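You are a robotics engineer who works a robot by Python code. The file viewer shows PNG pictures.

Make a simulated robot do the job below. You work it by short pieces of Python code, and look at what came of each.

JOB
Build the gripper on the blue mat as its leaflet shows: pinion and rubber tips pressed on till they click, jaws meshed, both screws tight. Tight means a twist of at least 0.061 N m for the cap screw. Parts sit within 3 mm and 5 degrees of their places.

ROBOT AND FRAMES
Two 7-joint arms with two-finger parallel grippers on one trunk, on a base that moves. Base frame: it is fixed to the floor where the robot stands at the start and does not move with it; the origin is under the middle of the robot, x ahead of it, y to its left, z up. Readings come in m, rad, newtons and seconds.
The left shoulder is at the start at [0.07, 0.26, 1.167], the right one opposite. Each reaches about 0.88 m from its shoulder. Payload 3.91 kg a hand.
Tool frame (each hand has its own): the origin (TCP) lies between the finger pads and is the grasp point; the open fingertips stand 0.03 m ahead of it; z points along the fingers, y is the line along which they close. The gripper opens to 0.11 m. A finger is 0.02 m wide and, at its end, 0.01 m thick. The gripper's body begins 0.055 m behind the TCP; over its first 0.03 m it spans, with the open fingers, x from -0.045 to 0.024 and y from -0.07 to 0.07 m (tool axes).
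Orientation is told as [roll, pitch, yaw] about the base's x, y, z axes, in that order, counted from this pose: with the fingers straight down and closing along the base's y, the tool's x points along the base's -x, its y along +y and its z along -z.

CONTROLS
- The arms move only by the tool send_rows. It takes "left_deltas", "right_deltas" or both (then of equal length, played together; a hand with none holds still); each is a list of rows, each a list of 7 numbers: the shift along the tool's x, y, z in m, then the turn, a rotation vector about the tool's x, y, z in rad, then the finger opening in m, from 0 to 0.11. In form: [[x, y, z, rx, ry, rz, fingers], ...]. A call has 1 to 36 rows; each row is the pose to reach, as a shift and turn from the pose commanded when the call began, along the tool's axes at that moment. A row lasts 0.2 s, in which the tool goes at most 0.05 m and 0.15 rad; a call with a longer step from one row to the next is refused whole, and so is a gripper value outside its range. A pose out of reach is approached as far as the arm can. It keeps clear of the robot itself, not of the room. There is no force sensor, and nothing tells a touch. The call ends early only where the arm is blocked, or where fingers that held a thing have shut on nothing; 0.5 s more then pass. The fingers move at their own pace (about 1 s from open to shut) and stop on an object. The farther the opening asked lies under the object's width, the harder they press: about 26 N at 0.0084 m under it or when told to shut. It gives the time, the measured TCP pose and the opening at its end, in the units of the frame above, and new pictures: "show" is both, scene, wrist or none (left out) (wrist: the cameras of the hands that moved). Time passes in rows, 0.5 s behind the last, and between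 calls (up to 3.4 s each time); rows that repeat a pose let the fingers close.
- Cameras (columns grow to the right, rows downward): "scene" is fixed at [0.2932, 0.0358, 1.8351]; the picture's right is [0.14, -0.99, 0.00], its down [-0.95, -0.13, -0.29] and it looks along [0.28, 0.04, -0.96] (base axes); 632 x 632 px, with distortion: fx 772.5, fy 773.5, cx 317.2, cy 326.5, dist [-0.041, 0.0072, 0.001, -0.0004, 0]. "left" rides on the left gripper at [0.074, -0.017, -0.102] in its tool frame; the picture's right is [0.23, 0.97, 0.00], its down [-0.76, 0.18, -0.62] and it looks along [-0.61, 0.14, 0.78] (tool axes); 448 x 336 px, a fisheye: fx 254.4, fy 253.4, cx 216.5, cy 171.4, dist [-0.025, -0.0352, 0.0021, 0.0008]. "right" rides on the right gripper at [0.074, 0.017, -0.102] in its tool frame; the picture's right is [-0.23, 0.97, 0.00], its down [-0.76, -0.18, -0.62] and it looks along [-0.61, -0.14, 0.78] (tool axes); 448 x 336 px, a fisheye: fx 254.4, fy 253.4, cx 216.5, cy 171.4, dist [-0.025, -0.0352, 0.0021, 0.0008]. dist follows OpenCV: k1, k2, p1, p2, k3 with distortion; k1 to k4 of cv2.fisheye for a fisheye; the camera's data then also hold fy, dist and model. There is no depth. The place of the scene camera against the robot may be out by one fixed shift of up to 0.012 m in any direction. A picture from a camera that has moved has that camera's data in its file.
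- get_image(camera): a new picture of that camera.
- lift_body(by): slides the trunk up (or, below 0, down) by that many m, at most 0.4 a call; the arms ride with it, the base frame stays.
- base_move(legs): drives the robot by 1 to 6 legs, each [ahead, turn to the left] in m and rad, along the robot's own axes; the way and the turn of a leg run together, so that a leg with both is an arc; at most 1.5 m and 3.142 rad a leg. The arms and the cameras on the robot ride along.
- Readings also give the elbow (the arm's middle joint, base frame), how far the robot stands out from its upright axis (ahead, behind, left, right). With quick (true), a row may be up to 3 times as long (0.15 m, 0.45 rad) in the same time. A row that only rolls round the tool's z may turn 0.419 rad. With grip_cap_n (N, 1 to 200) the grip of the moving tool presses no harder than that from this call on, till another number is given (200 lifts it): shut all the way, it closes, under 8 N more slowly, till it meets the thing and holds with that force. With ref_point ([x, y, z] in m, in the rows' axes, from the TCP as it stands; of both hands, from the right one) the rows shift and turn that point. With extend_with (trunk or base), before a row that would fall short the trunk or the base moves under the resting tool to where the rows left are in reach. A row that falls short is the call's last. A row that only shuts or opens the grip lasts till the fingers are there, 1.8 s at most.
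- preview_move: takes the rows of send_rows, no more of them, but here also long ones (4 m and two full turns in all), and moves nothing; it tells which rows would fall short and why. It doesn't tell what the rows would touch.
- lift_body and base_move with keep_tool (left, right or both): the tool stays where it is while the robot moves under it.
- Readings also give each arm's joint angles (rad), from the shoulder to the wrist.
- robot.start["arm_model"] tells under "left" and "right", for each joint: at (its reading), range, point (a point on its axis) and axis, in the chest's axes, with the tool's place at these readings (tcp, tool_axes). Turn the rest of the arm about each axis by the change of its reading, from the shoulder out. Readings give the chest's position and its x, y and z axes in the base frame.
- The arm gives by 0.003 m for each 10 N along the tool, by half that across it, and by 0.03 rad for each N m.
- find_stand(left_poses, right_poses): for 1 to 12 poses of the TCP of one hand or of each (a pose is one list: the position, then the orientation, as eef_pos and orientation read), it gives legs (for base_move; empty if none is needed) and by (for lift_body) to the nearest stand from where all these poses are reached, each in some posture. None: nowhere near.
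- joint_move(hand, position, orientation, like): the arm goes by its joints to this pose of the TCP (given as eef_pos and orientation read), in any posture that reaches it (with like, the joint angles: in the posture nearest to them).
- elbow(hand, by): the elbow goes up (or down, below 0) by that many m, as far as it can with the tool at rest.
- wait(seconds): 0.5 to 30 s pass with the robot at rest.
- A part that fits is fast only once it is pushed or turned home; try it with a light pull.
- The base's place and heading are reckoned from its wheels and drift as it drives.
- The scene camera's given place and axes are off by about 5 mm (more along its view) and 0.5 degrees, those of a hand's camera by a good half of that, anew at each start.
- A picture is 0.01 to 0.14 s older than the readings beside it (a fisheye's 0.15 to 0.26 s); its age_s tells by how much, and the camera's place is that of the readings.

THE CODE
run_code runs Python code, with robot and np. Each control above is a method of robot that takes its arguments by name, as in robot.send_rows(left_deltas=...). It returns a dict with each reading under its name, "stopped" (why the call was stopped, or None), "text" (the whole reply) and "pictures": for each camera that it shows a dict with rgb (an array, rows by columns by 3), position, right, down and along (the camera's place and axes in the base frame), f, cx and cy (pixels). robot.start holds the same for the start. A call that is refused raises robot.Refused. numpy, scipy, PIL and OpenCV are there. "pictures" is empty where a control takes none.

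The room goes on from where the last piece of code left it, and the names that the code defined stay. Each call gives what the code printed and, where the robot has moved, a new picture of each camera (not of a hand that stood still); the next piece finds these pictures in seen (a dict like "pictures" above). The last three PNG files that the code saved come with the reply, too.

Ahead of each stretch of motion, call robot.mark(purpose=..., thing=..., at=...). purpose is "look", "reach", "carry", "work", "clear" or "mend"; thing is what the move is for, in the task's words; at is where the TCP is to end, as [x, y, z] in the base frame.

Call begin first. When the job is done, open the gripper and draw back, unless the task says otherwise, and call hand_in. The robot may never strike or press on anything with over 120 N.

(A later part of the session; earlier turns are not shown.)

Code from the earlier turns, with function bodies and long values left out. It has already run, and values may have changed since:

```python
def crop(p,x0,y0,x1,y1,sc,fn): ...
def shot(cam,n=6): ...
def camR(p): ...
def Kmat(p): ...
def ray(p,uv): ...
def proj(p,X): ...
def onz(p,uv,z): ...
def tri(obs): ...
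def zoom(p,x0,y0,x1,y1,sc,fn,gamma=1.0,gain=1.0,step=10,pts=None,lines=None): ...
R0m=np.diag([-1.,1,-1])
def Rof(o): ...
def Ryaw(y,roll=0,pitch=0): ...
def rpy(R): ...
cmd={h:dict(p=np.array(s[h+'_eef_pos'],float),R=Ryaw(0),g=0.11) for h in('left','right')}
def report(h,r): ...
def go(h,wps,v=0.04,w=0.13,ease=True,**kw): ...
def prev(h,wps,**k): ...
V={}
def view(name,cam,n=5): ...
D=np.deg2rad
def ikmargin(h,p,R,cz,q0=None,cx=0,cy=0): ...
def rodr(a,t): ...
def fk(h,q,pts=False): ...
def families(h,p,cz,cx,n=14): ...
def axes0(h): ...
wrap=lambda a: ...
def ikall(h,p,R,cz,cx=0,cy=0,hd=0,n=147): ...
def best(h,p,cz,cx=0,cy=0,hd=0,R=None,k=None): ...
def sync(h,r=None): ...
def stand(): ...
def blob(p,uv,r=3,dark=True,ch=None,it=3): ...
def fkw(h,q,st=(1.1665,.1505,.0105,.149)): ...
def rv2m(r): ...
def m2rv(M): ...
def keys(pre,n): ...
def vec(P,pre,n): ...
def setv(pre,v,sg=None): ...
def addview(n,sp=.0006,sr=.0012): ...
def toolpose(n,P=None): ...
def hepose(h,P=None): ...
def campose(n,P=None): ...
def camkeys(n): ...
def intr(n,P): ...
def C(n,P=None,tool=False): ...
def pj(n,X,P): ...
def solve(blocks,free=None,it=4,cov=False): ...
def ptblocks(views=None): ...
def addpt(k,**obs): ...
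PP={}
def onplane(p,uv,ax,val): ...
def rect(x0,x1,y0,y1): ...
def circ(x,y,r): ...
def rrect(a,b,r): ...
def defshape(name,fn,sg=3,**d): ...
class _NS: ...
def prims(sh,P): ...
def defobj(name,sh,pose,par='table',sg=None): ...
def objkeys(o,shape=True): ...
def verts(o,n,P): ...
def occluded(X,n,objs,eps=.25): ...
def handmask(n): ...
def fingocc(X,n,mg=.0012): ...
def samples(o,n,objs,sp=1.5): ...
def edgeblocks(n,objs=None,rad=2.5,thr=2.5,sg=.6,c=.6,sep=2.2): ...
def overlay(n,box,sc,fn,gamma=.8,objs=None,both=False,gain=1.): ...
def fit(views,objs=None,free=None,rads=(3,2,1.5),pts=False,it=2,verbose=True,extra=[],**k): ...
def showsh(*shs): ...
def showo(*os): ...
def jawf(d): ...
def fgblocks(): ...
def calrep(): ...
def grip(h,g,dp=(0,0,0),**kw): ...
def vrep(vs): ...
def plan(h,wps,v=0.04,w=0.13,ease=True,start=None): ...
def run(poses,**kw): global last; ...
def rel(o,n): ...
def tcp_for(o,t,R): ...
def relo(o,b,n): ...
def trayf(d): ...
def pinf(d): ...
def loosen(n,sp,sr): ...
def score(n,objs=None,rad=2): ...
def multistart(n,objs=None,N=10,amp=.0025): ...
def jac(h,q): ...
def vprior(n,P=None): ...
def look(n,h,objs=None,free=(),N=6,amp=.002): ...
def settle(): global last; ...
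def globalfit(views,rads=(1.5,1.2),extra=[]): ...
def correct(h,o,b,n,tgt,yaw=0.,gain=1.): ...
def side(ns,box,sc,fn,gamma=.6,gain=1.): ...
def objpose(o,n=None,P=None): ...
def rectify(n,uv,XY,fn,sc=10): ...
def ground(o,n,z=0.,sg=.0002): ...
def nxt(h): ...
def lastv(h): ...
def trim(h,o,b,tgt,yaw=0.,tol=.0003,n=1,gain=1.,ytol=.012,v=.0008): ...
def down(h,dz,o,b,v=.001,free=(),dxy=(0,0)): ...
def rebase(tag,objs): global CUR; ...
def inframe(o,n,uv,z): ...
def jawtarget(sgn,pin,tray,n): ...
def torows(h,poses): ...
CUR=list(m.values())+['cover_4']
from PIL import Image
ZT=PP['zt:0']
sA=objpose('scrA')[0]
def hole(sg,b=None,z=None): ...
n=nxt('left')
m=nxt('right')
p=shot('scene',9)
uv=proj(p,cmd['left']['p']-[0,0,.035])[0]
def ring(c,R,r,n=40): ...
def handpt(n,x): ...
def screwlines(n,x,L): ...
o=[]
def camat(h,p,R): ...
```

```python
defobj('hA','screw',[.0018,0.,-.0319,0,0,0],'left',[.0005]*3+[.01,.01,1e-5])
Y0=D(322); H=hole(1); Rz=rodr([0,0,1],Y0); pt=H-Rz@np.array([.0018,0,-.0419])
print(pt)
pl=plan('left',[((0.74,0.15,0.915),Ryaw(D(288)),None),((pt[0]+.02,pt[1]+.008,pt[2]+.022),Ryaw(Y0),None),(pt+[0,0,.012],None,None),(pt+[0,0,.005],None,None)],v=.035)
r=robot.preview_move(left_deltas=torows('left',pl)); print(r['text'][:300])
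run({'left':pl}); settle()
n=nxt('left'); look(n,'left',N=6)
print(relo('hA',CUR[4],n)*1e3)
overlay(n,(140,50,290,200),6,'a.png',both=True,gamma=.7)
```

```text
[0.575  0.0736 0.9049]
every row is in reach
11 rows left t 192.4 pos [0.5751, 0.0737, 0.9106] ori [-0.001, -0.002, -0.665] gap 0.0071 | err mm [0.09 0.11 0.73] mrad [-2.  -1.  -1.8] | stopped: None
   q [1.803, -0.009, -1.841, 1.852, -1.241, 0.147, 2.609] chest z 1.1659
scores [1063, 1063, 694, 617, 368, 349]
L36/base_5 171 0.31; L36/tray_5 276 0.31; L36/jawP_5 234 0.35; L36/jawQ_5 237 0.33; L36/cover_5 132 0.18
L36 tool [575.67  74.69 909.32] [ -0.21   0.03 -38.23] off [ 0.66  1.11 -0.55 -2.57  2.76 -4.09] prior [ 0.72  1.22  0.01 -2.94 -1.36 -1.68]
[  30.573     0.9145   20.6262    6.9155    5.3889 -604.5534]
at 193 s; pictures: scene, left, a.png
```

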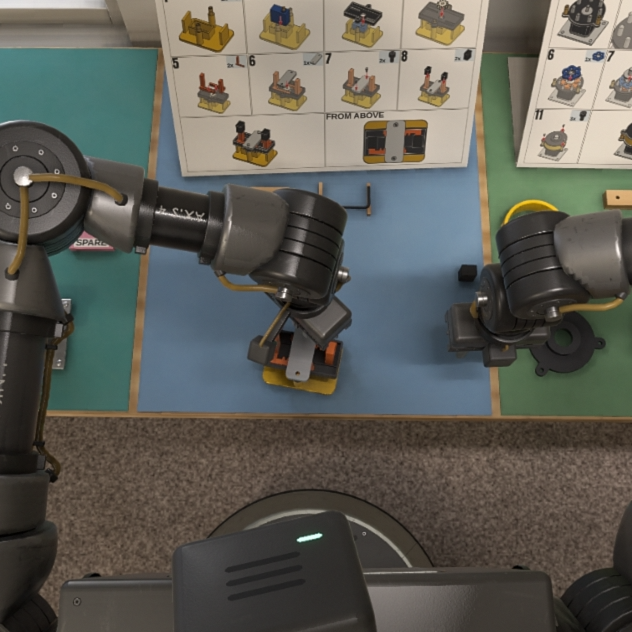

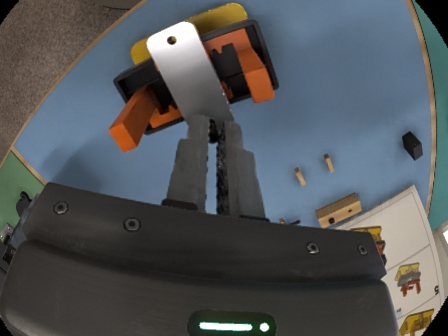

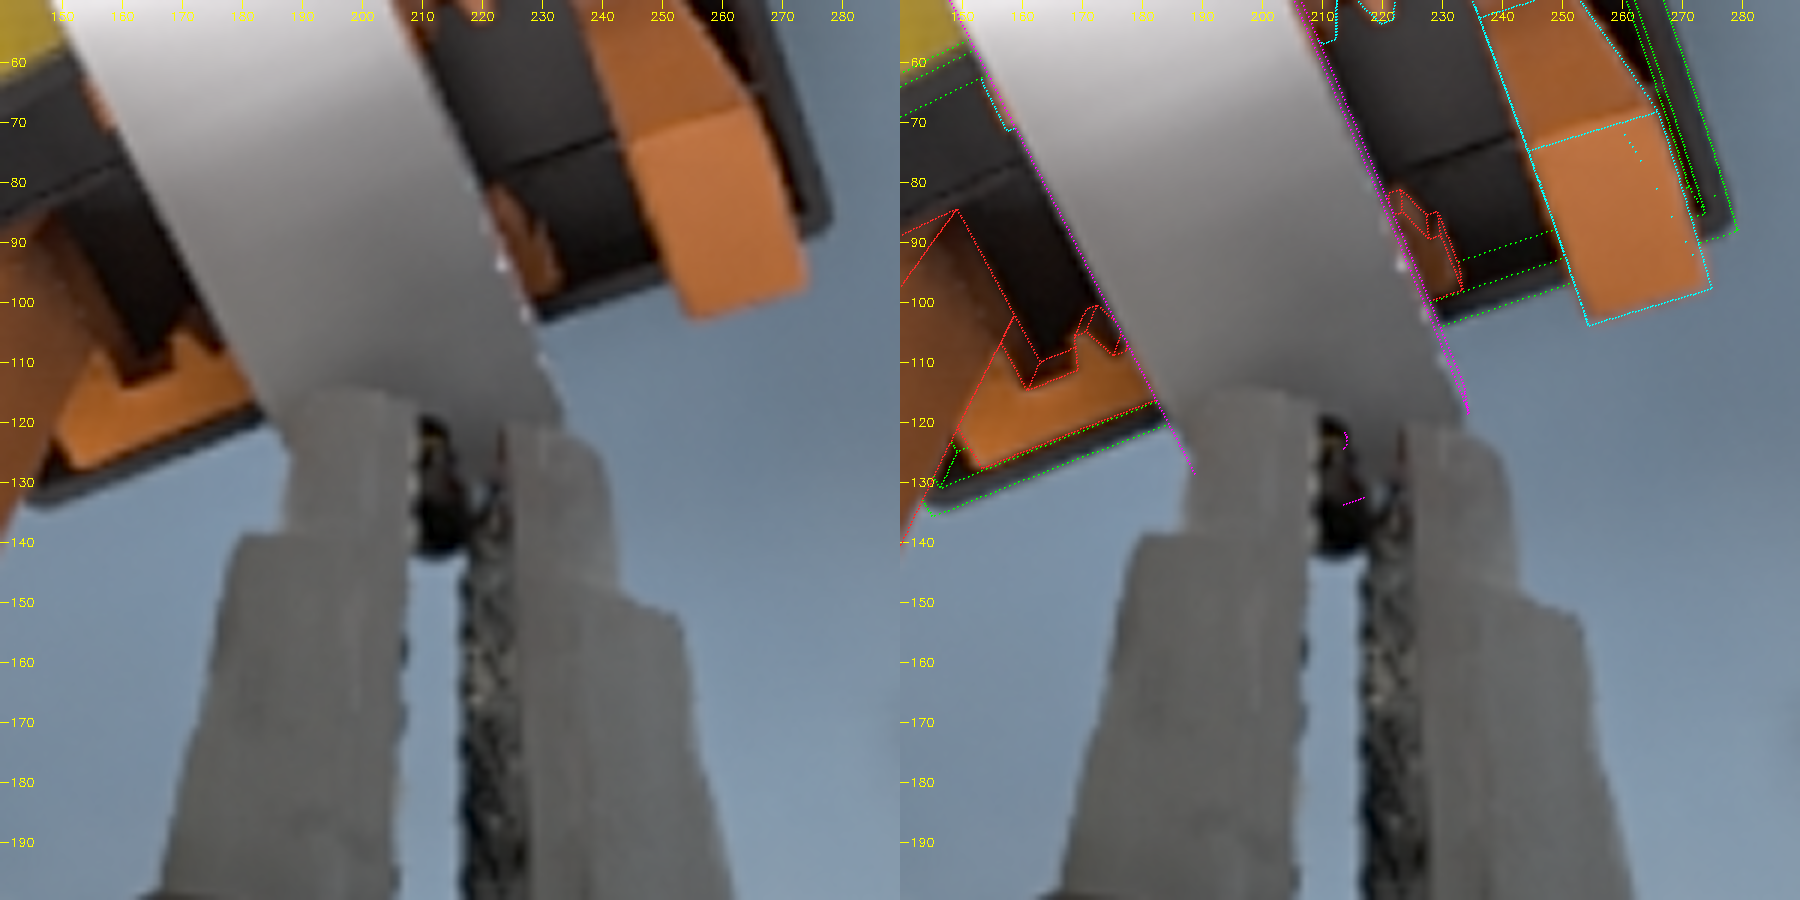

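```python
COV=CUR[4]
def szoom(n,o='hA',sg=1,fn='a.png',box=(196,108,232,148),sc=20,L=.010,gamma=.55,gain=1.4):
    c=C(n); c['f32']=V[n]['f32']; t,B=objpose(o,n); Rc=objpose(COV)[1]
    ls=[ring(t+B[:,2]*.004,B,.0035),(ring(t-B[:,2]*L,B,.002),(255,0,255)),(ring(hole(sg),Rc,.00225),(0,255,255))]
    zoom(c,*box,sc,fn,gamma=gamma,gain=gain,step=5); a=np.array(Image.open(fn))
    zoom(c,*box,sc,fn,gamma=gamma,gain=gain,step=5,lines=ls); Image.fromarray(np.hstack([a,np.array(Image.open(fn))])).save(fn)
szoom('L36',fn='b.png')
e=trim('left','hA',COV,np.array([.03003,0,.0177]),yaw=relo('hA',COV,'L36')[5],n=1,ytol=.1,v=.001)
szoom(lastv('left'))
```

```text
4 rows left t 193.9 pos [0.5751, 0.0727, 0.907] ori [-0.001, -0.004, -0.667] gap 0.0071 | err mm [0.68 0.02 0.05] mrad [-3.3 -2.5 -3.8] | stopped: None
   q [1.796, -0.014, -1.845, 1.848, -1.241, 0.141, 2.609] chest z 1.1659
scores [1157, 1156, 1155]
L37/base_5 138 0.18; L37/tray_5 385 0.31; L37/jawP_5 201 0.26; L37/jawQ_5 237 0.32; L37/cover_5 132 0.25
L37 tool [574.18  73.54 906.75] [  0.07  -0.23 -38.22] off [-0.24  0.86 -0.2  -1.59 -3.87 -3.82] prior [ 0.66  1.43  0.01 -2.4  -1.56 -1.13]
  -> [  29.3607   -0.2599   18.0616    8.2995   -1.1773 -604.2862]
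at 194 s; pictures: scene, b.png, a.png
```

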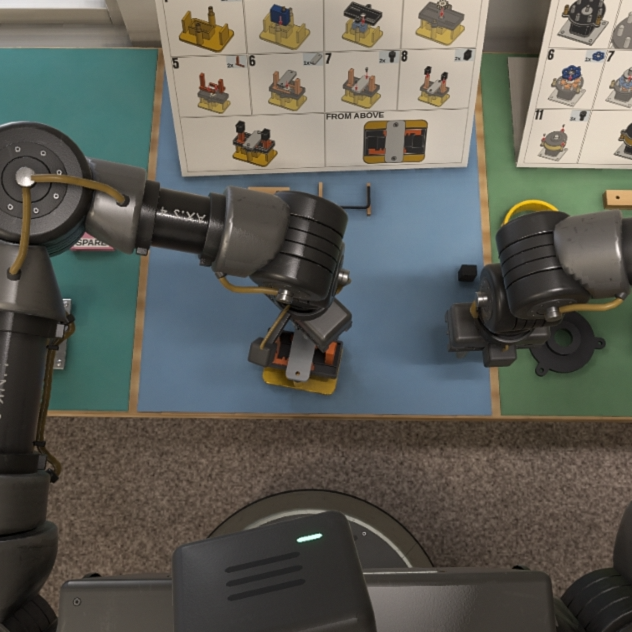

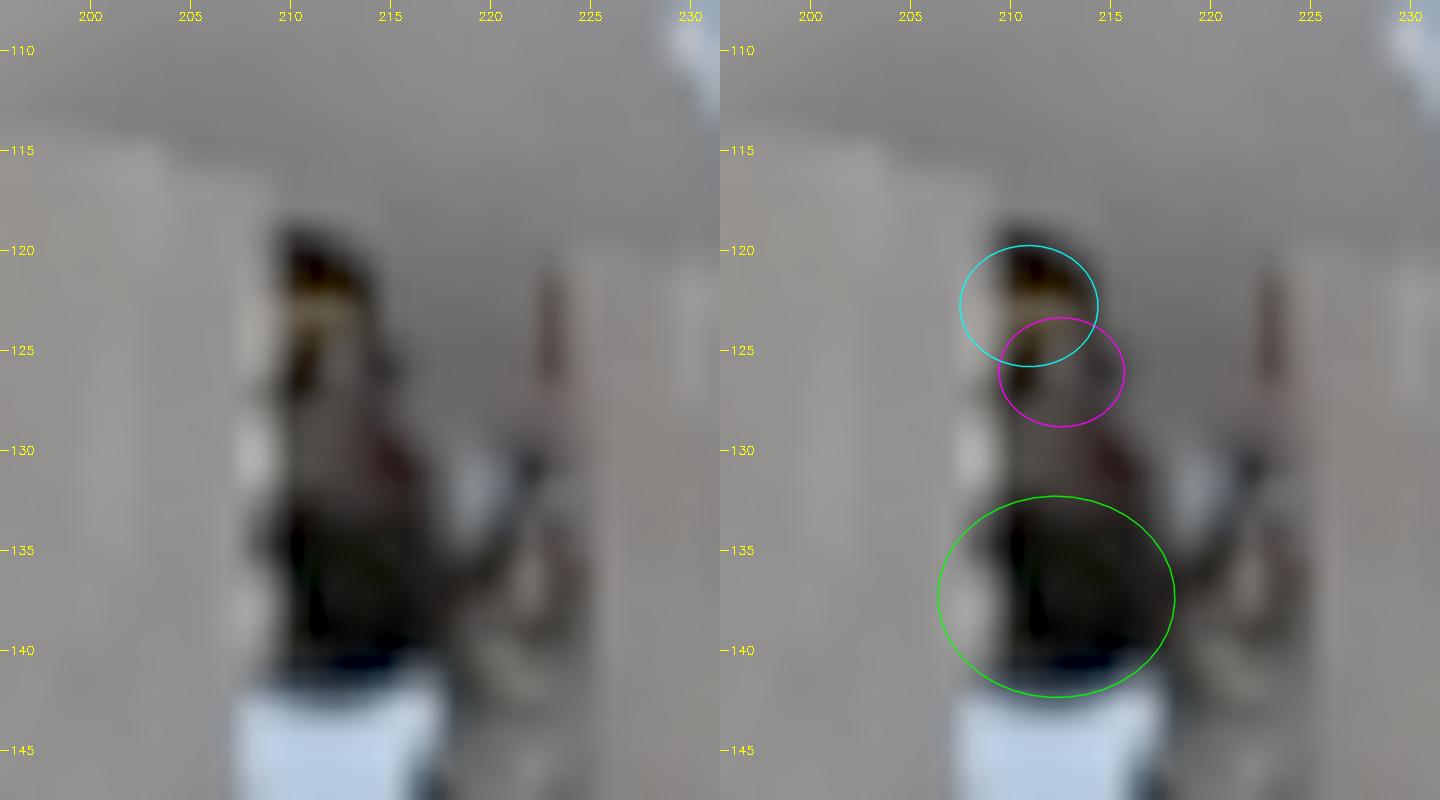

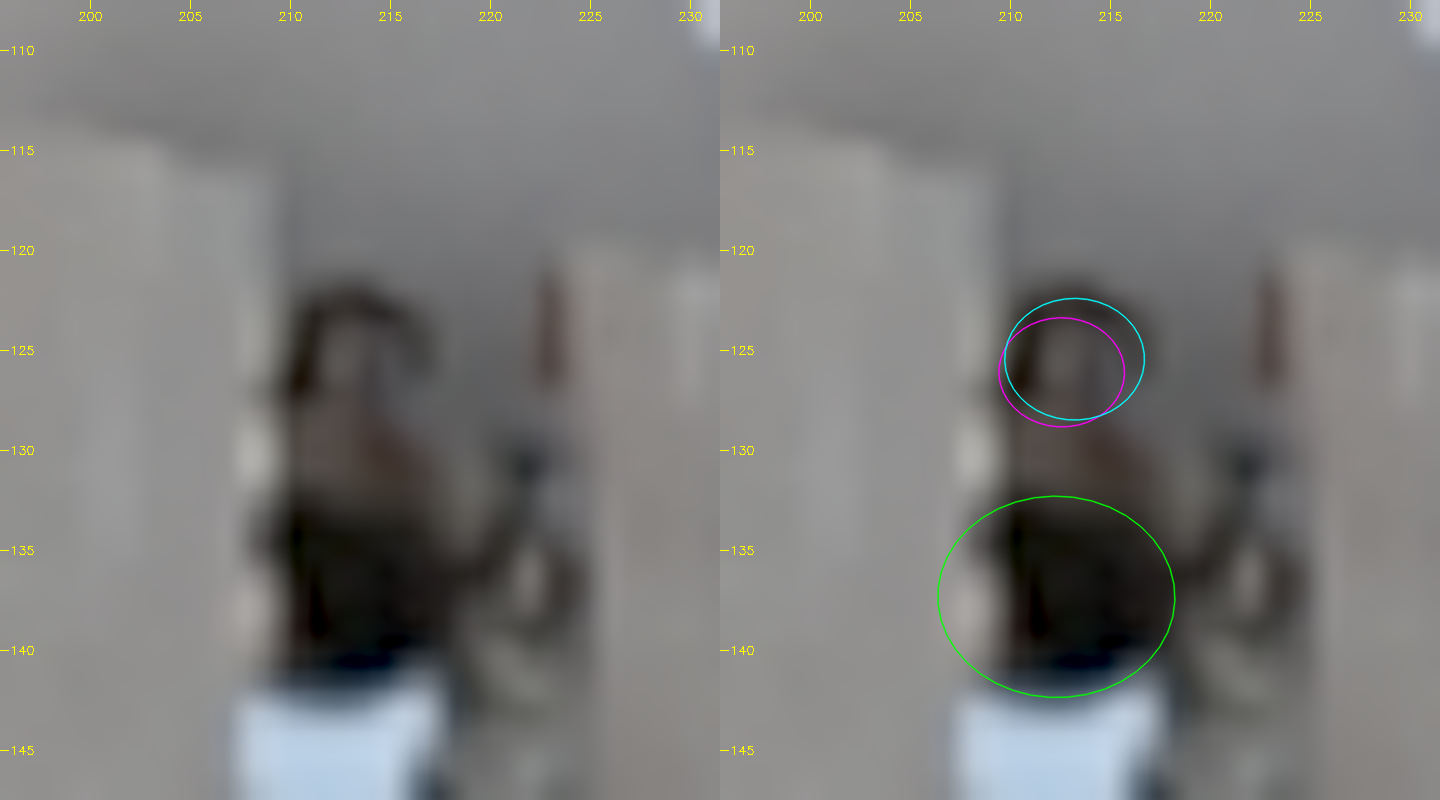

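```python
p0=cmd['left']['p']
go('left',[(p0+[.0005,.0003,-.0008],None,None),(p0+[.0005,.0003,-.0045],None,None)],v=.001,ease=False); settle()
n=nxt('left'); look(n,'left',N=3,amp=.001); print(relo('hA',COV,n)*1e3); szoom(n)
```

```text
5 rows left t 195.7 pos [0.575, 0.073, 0.9025] ori [-0.003, -0.004, -0.667] gap 0.0071 | err mm [0.08 0.02 0.05] mrad [-4.8 -1.3 -3.8] | stopped: None
   q [1.787, -0.016, -1.85, 1.848, -1.237, 0.131, 2.609] chest z 1.1659
scores [1157, 818, 740]
L38/base_5 138 0.17; L38/tray_5 417 0.32; L38/jawP_5 201 0.34; L38/jawQ_5 240 0.30; L38/cover_5 130 0.23
L38 tool [574.25  73.   902.1 ] [ -0.02  -0.17 -38.28] off [-0.67  0.02 -0.35 -2.1  -2.22 -4.92] prior [-0.17  0.22  0.34 -3.52 -1.16 -2.01]
[  29.3945   -0.7765   13.3987    7.6843    0.4444 -605.3891]
at 196 s; pictures: scene, left, a.png
```

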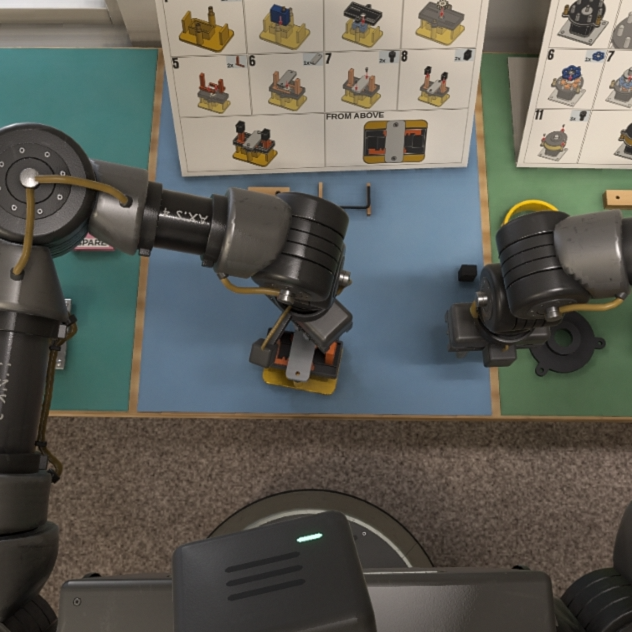

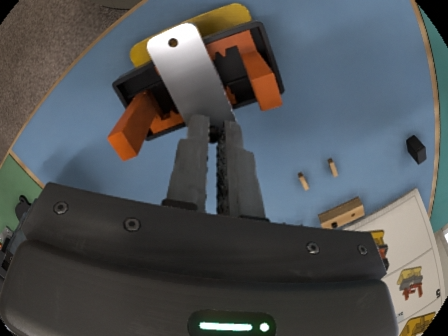

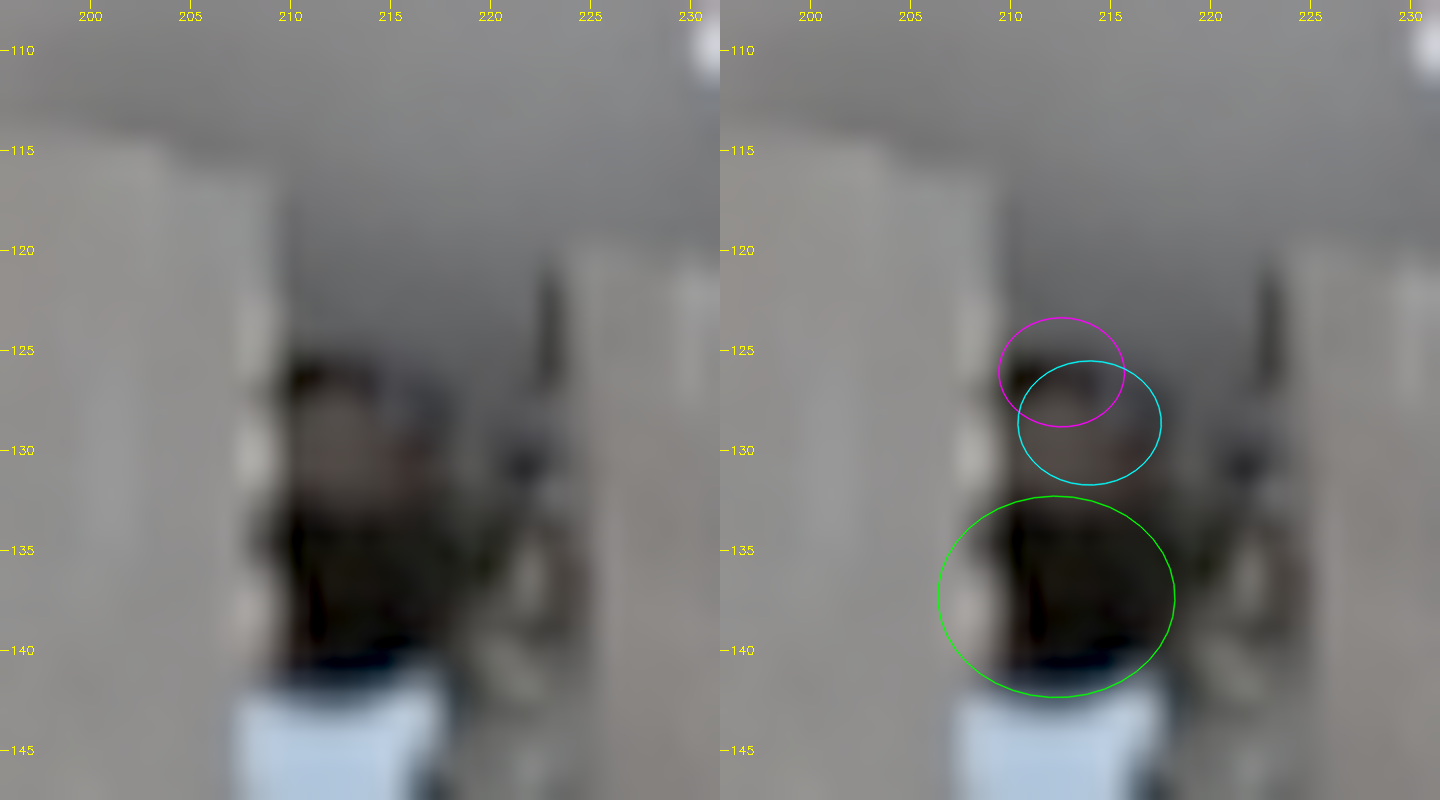

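```python
p0=cmd['left']['p']
go('left',[(p0+[.0006,.0008,-.0006],None,None),(p0+[.0007,.0009,-.003],None,None)],v=.001,ease=False); settle()
n=nxt('left'); look(n,'left',N=3,amp=.001); print(relo('hA',COV,n)*1e3); szoom(n)
```

```text
4 rows left t 197.3 pos [0.5744, 0.0752, 0.8981] ori [-0.003, -0.004, -0.667] gap 0.0071 | err mm [-1.22  1.32 -1.35] mrad [-4.8 -1.3 -3.8] | stopped: None
   q [1.782, -0.012, -1.854, 1.847, -1.237, 0.126, 2.606] chest z 1.1659
scores [1144, 1144, 621]
L39/base_5 140 0.19; L39/tray_5 409 0.34; L39/jawP_5 251 0.30; L39/jawQ_5 254 0.40; L39/cover_5 138 0.46
L39 tool [575.03  73.72 899.27] [ -0.1   -0.07 -38.56] off [-0.58 -0.16 -0.18 -2.08  0.16 -9.86] prior [-0.61  1.14 -0.25 -3.72 -1.34 -1.84]
[  30.047     0.0074   10.5724    7.5596    2.8216 -610.3229]
at 198 s; pictures: scene, a.png
```

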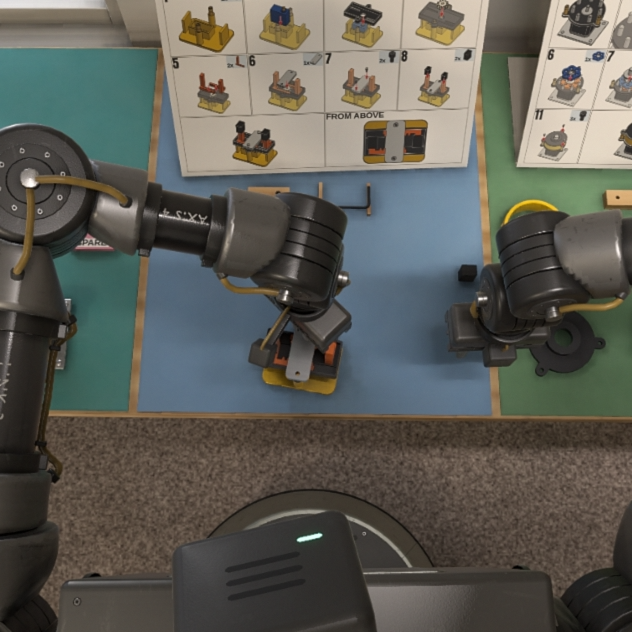

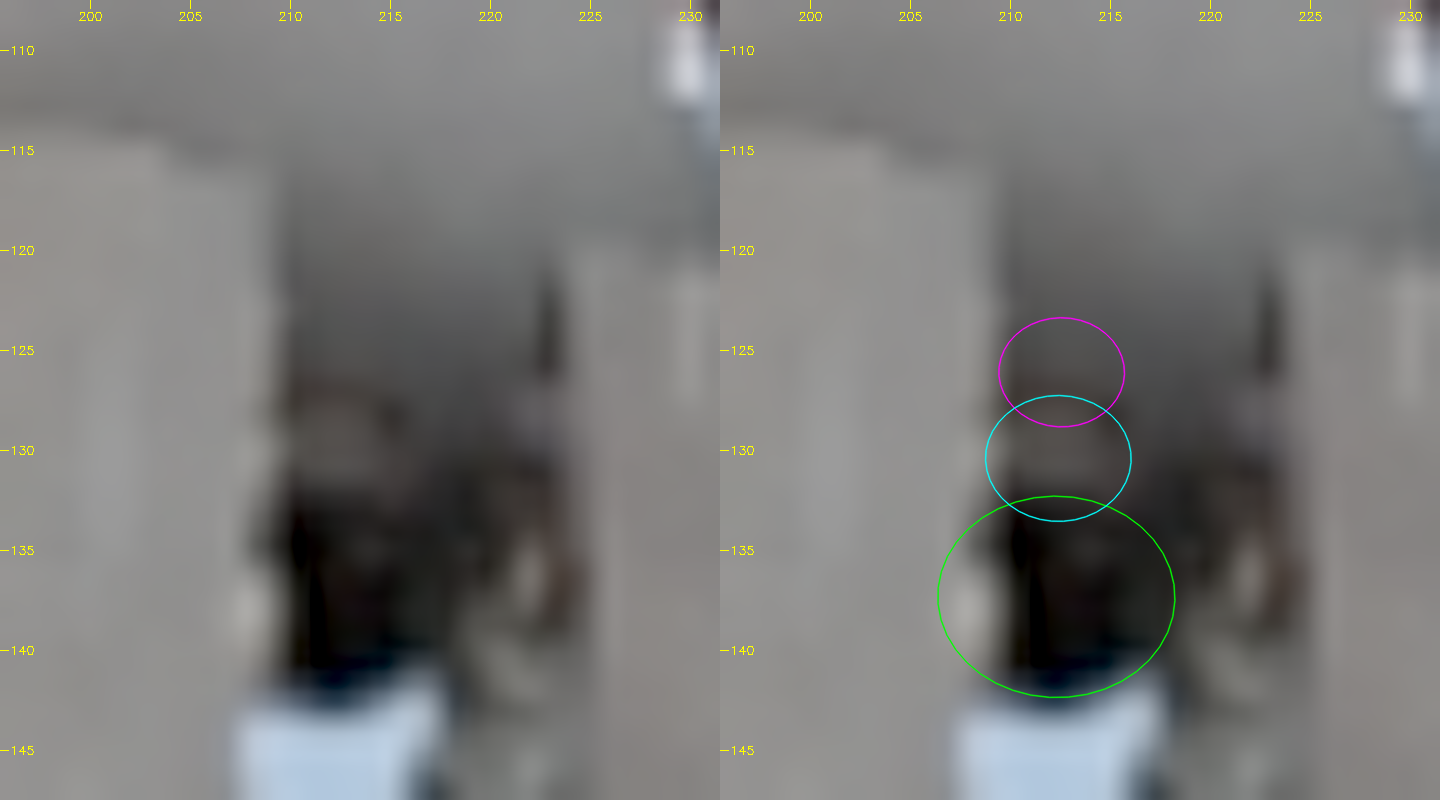

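```python
e=down('left',.0016,'hA',COV,v=.0008); szoom(lastv('left'))
side(['L38','L39','L40'],(200,115,228,150),18,'b.png',gamma=.5,gain=1.4)
```

```text
2 rows left t 198.4 pos [0.5759, 0.0738, 0.8983] ori [0.0, -0.003, -0.665] gap 0.0071 | err mm [ 0.28 -0.08  0.45] mrad [-1.8 -2.4 -1.8] | stopped: None
   q [1.78, -0.014, -1.855, 1.845, -1.236, 0.122, 2.604] chest z 1.1659
scores [1159, 1156, 1155]
L40/base_5 169 0.31; L40/tray_5 411 0.31; L40/jawP_5 258 0.34; L40/jawQ_5 240 0.34; L40/cover_5 140 0.36
L40 tool [575.37  73.66 898.26] [ -0.13  -0.03 -38.6 ] off [ -0.25  -0.21   0.41  -2.12   0.94 -10.46] prior [ 0.28  0.46  0.43 -2.74 -1.49 -1.13]
  -> [  30.3551   -0.0172    9.5613    7.4808    3.603  -610.9207]
at 199 s; pictures: scene, a.png, b.png
```

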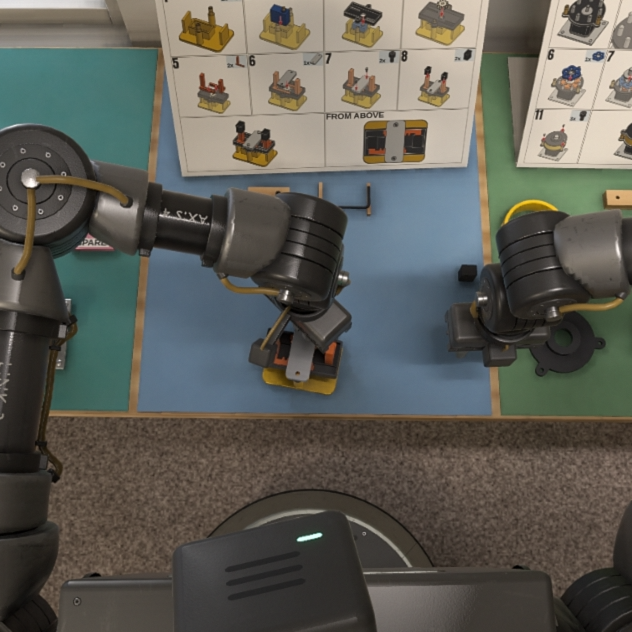

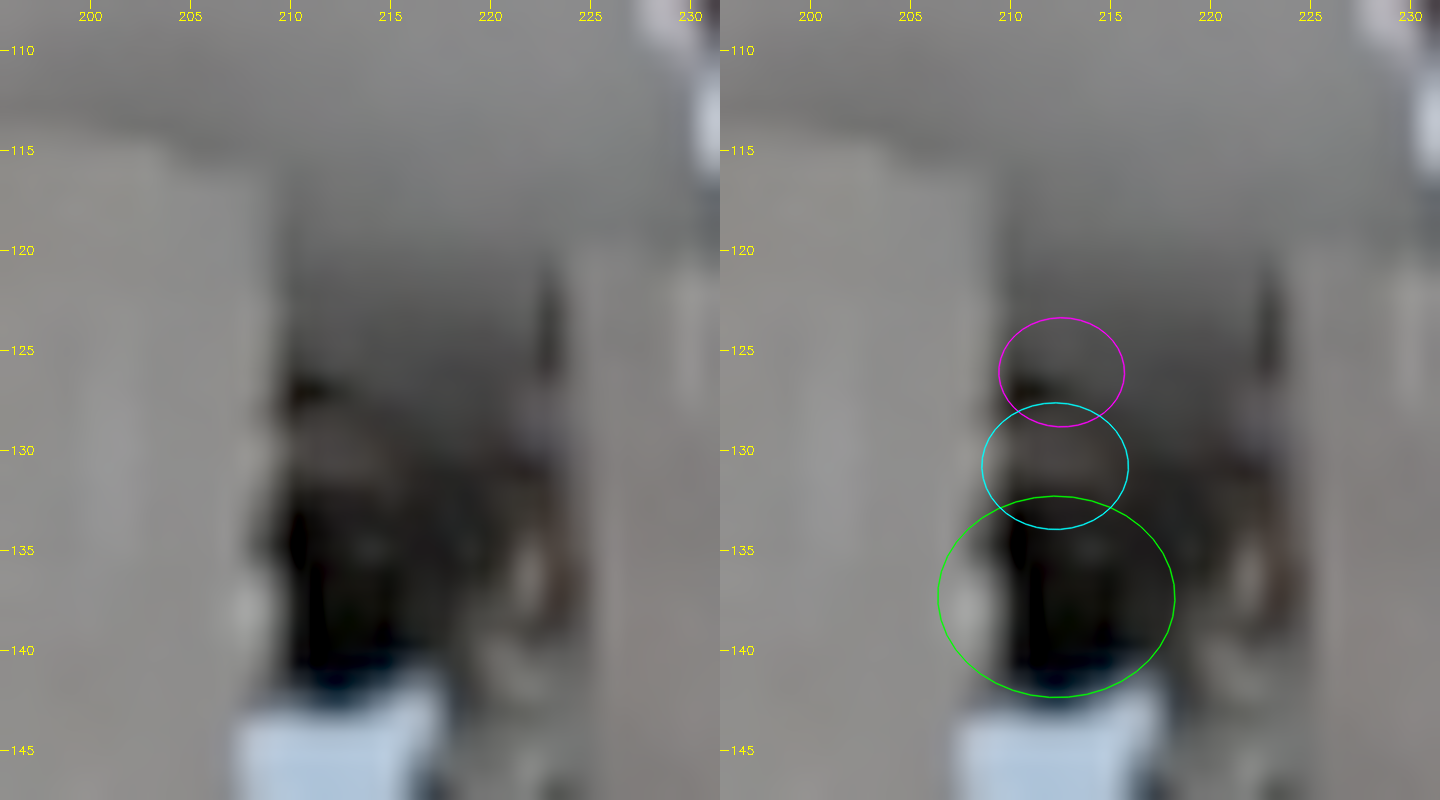

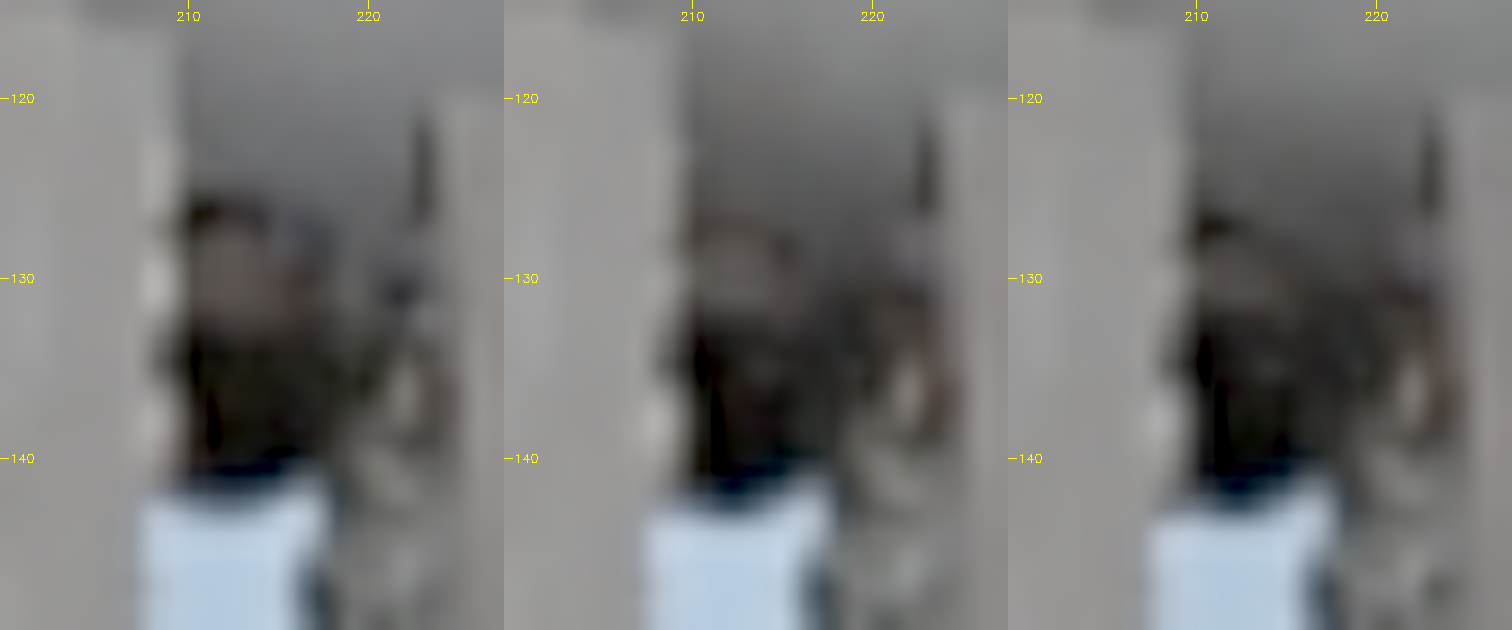

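```python
def spinrows(h,ang,ax,dz=0.,w=.145,ease=True,g=None,start=None):
    """turn by ang (ccw +, seen from above) about the vertical through cmd p + ax (world offset)"""
    c=start or cmd[h]; n=max(1,int(np.ceil(abs(ang)/w))); up=[.5] if ease else []; dn=[.1,.5] if ease else []
    while True:
        sp=np.array([min(up[i] if i<len(up) else 1,dn[n-1-i] if n-1-i<len(dn) else 1) for i in range(n)])
        if sp.sum()*w>=abs(ang): break
        n+=1
    ax=np.array([ax[0],ax[1],0.]); out=[]
    for s in np.cumsum(sp)/sp.sum():
        Rz=rodr([0,0,1],ang*s); out.append((c['p']+ax-Rz@ax+[0,0,dz*s],Rz@c['R'],c['g'] if g is None else g))
    return out
def baseyaw(n):
    o=vec(PP,'v:'+n,6); pr=vprior(n); return np.round((pr-o)[:3]*1e3,2),round(np.rad2deg(pr[5]-o[5]),2)
robot.mark(purpose='work',thing='first cap screw',at=[float(x) for x in cmd['left']['p']])
ax=objpose('hA','L40')[0]-toolpose('L40')[0]
run({'left':spinrows('left',-D(90),ax,dz=-.0008)}); settle()
n=nxt('left'); look(n,'left',N=6,amp=.0015); print(relo('hA',COV,n)*1e3,baseyaw(n)); szoom(n)
overlay(n,(100,30,330,200),4,'b.png',both=True,gamma=.7)
```

```text
13 rows left t 201.8 pos [0.5783, 0.0754, 0.8978] ori [0.0, 0.004, -2.232] gap 0.0071 | err mm [0.12 1.33 0.75] mrad [ 3.2 -2.5  2. ] | stopped: None
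   q [1.885, -0.054, -2.002, 1.852, -1.061, 0.18, 1.072] chest z 1.1661
scores [843, 842, 842, 539, 450, 414]
L41/base_5 231 0.33; L41/tray_5 285 0.25; L41/jawP_5 173 0.37; L41/jawQ_5 17 0.34; L41/cover_5 158 0.38
L41 tool [578.46  73.72 897.87] [  -0.15    0.12 -128.58] off [  0.27  -0.35   0.82   3.34   0.8  -10.04] prior [ 0.57  1.25  1.06  3.67 -3.32  1.78]
[   30.9222    -0.0368     9.1638    12.9318     3.772  -2181.3136] (array([0.29, 1.6 , 0.24]), np.float64(0.68))
at 202 s; pictures: scene, left, a.png, b.png
```

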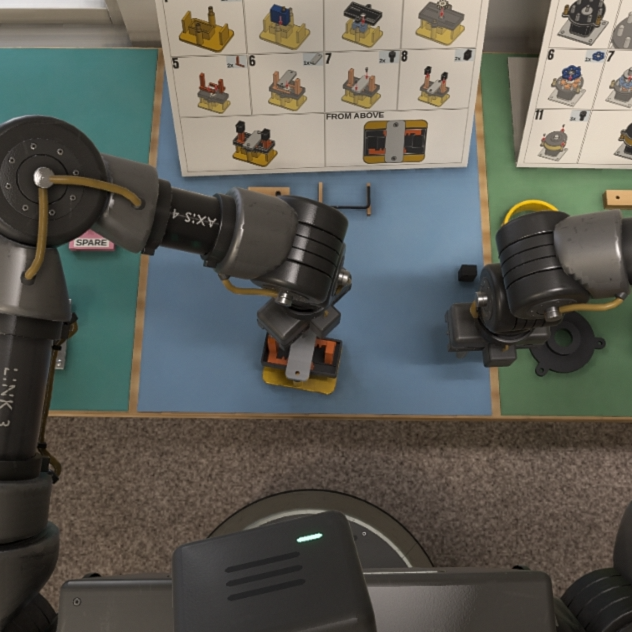

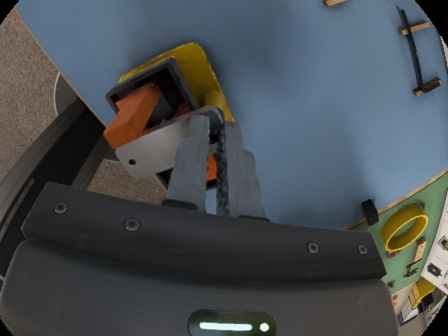

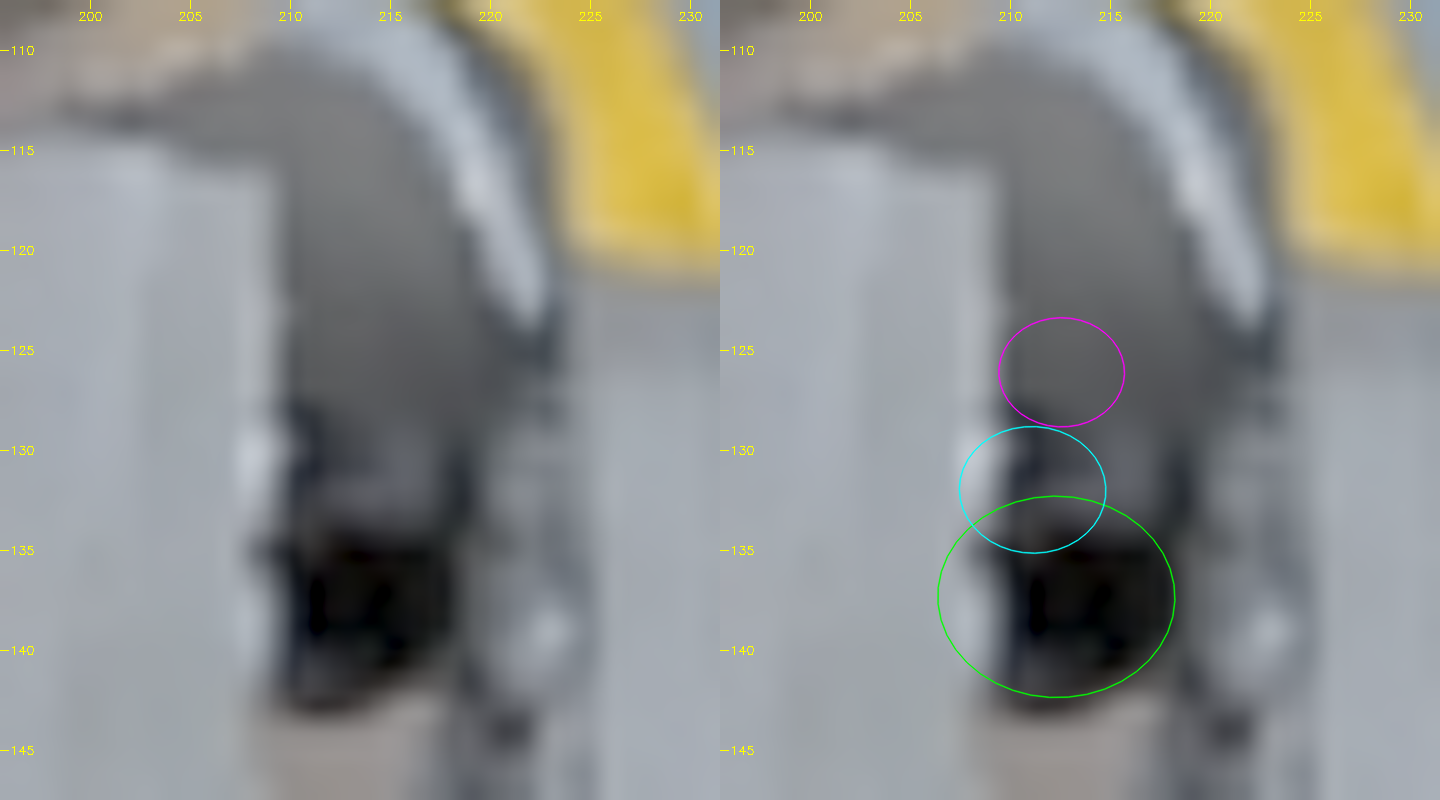

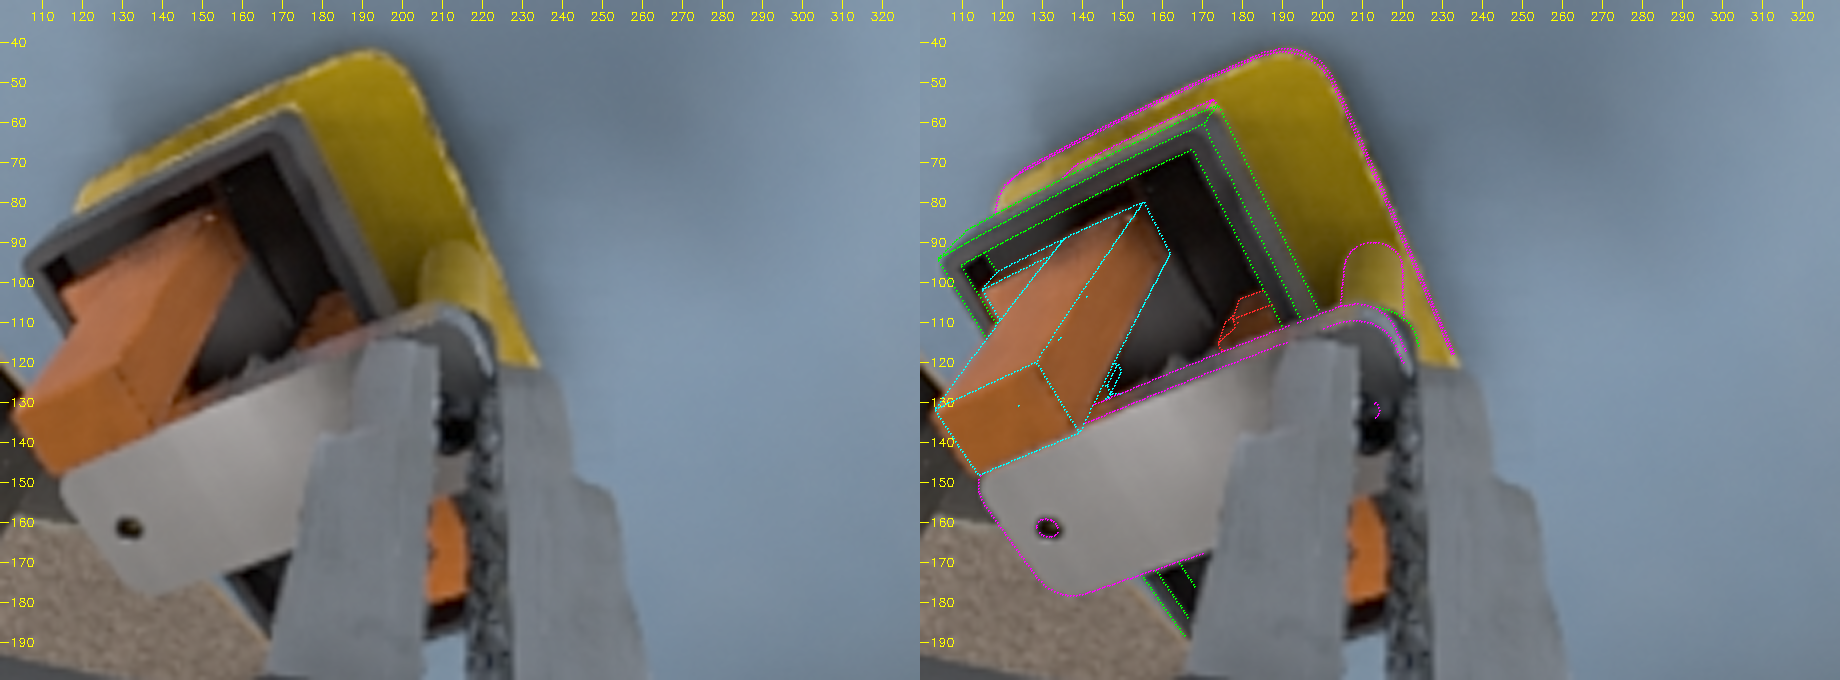

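```python
ax=objpose('hA','L41')[0]-toolpose('L41')[0]
def withshift(ps,d,k=4):
    return [(p+np.array(d)*min(1,(i+1)/k),R,g) for i,(p,R,g) in enumerate(ps)]
ps=withshift(spinrows('left',-D(222),ax,dz=-.0005,w=.3),[-.0004,0,0])
r=robot.preview_move(left_deltas=torows('left',ps)); print(r['text'][:300])
if 'every row' in r['text']:
    try: run({'left':ps})
    except robot.Refused as e:
        print('refused',e)
        run({'left':withshift(spinrows('left',-D(222),ax,dz=-.0005),[-.0004,0,0])})
    settle()
    n=nxt('left'); look(n,'left',N=6,amp=.0015); print(relo('hA',COV,n)*1e3,baseyaw(n)); szoom(n)
    overlay(n,(100,10,330,180),4,'b.png',both=True,gamma=.7)
```

```text
every row is in reach
15 rows left t 205.5 pos [0.5751, 0.072, 0.8966] ori [-0.004, -0.005, 0.173] gap 0.0071 | err mm [ 0.19 -0.57  0.05] mrad [-3.1 -5.6 -1.5] | stopped: None
   q [2.061, -0.157, -2.244, 1.895, -0.726, 0.244, -2.7] chest z 1.1665
scores [1098, 1092, 1092, 1091, 1091, 1090]
L42/base_5 169 0.29; L42/tray_5 394 0.36; L42/jawP_5 245 0.39; L42/jawQ_5 197 0.29; L42/cover_5 136 0.29
L42 tool [575.03  71.99 897.06] [-0.06 -0.03  9.92] off [ 0.12 -0.57  0.51 -0.9  -0.62 -1.44] prior [ 0.09 -0.08  1.34 -2.62 -6.52 -2.27]
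[ 30.4464  -0.1977   8.3546   8.7876   2.109  235.8533] (array([-0.03,  0.49,  0.84]), np.float64(-0.05))
at 206 s; pictures: scene, left, a.png, b.png
```

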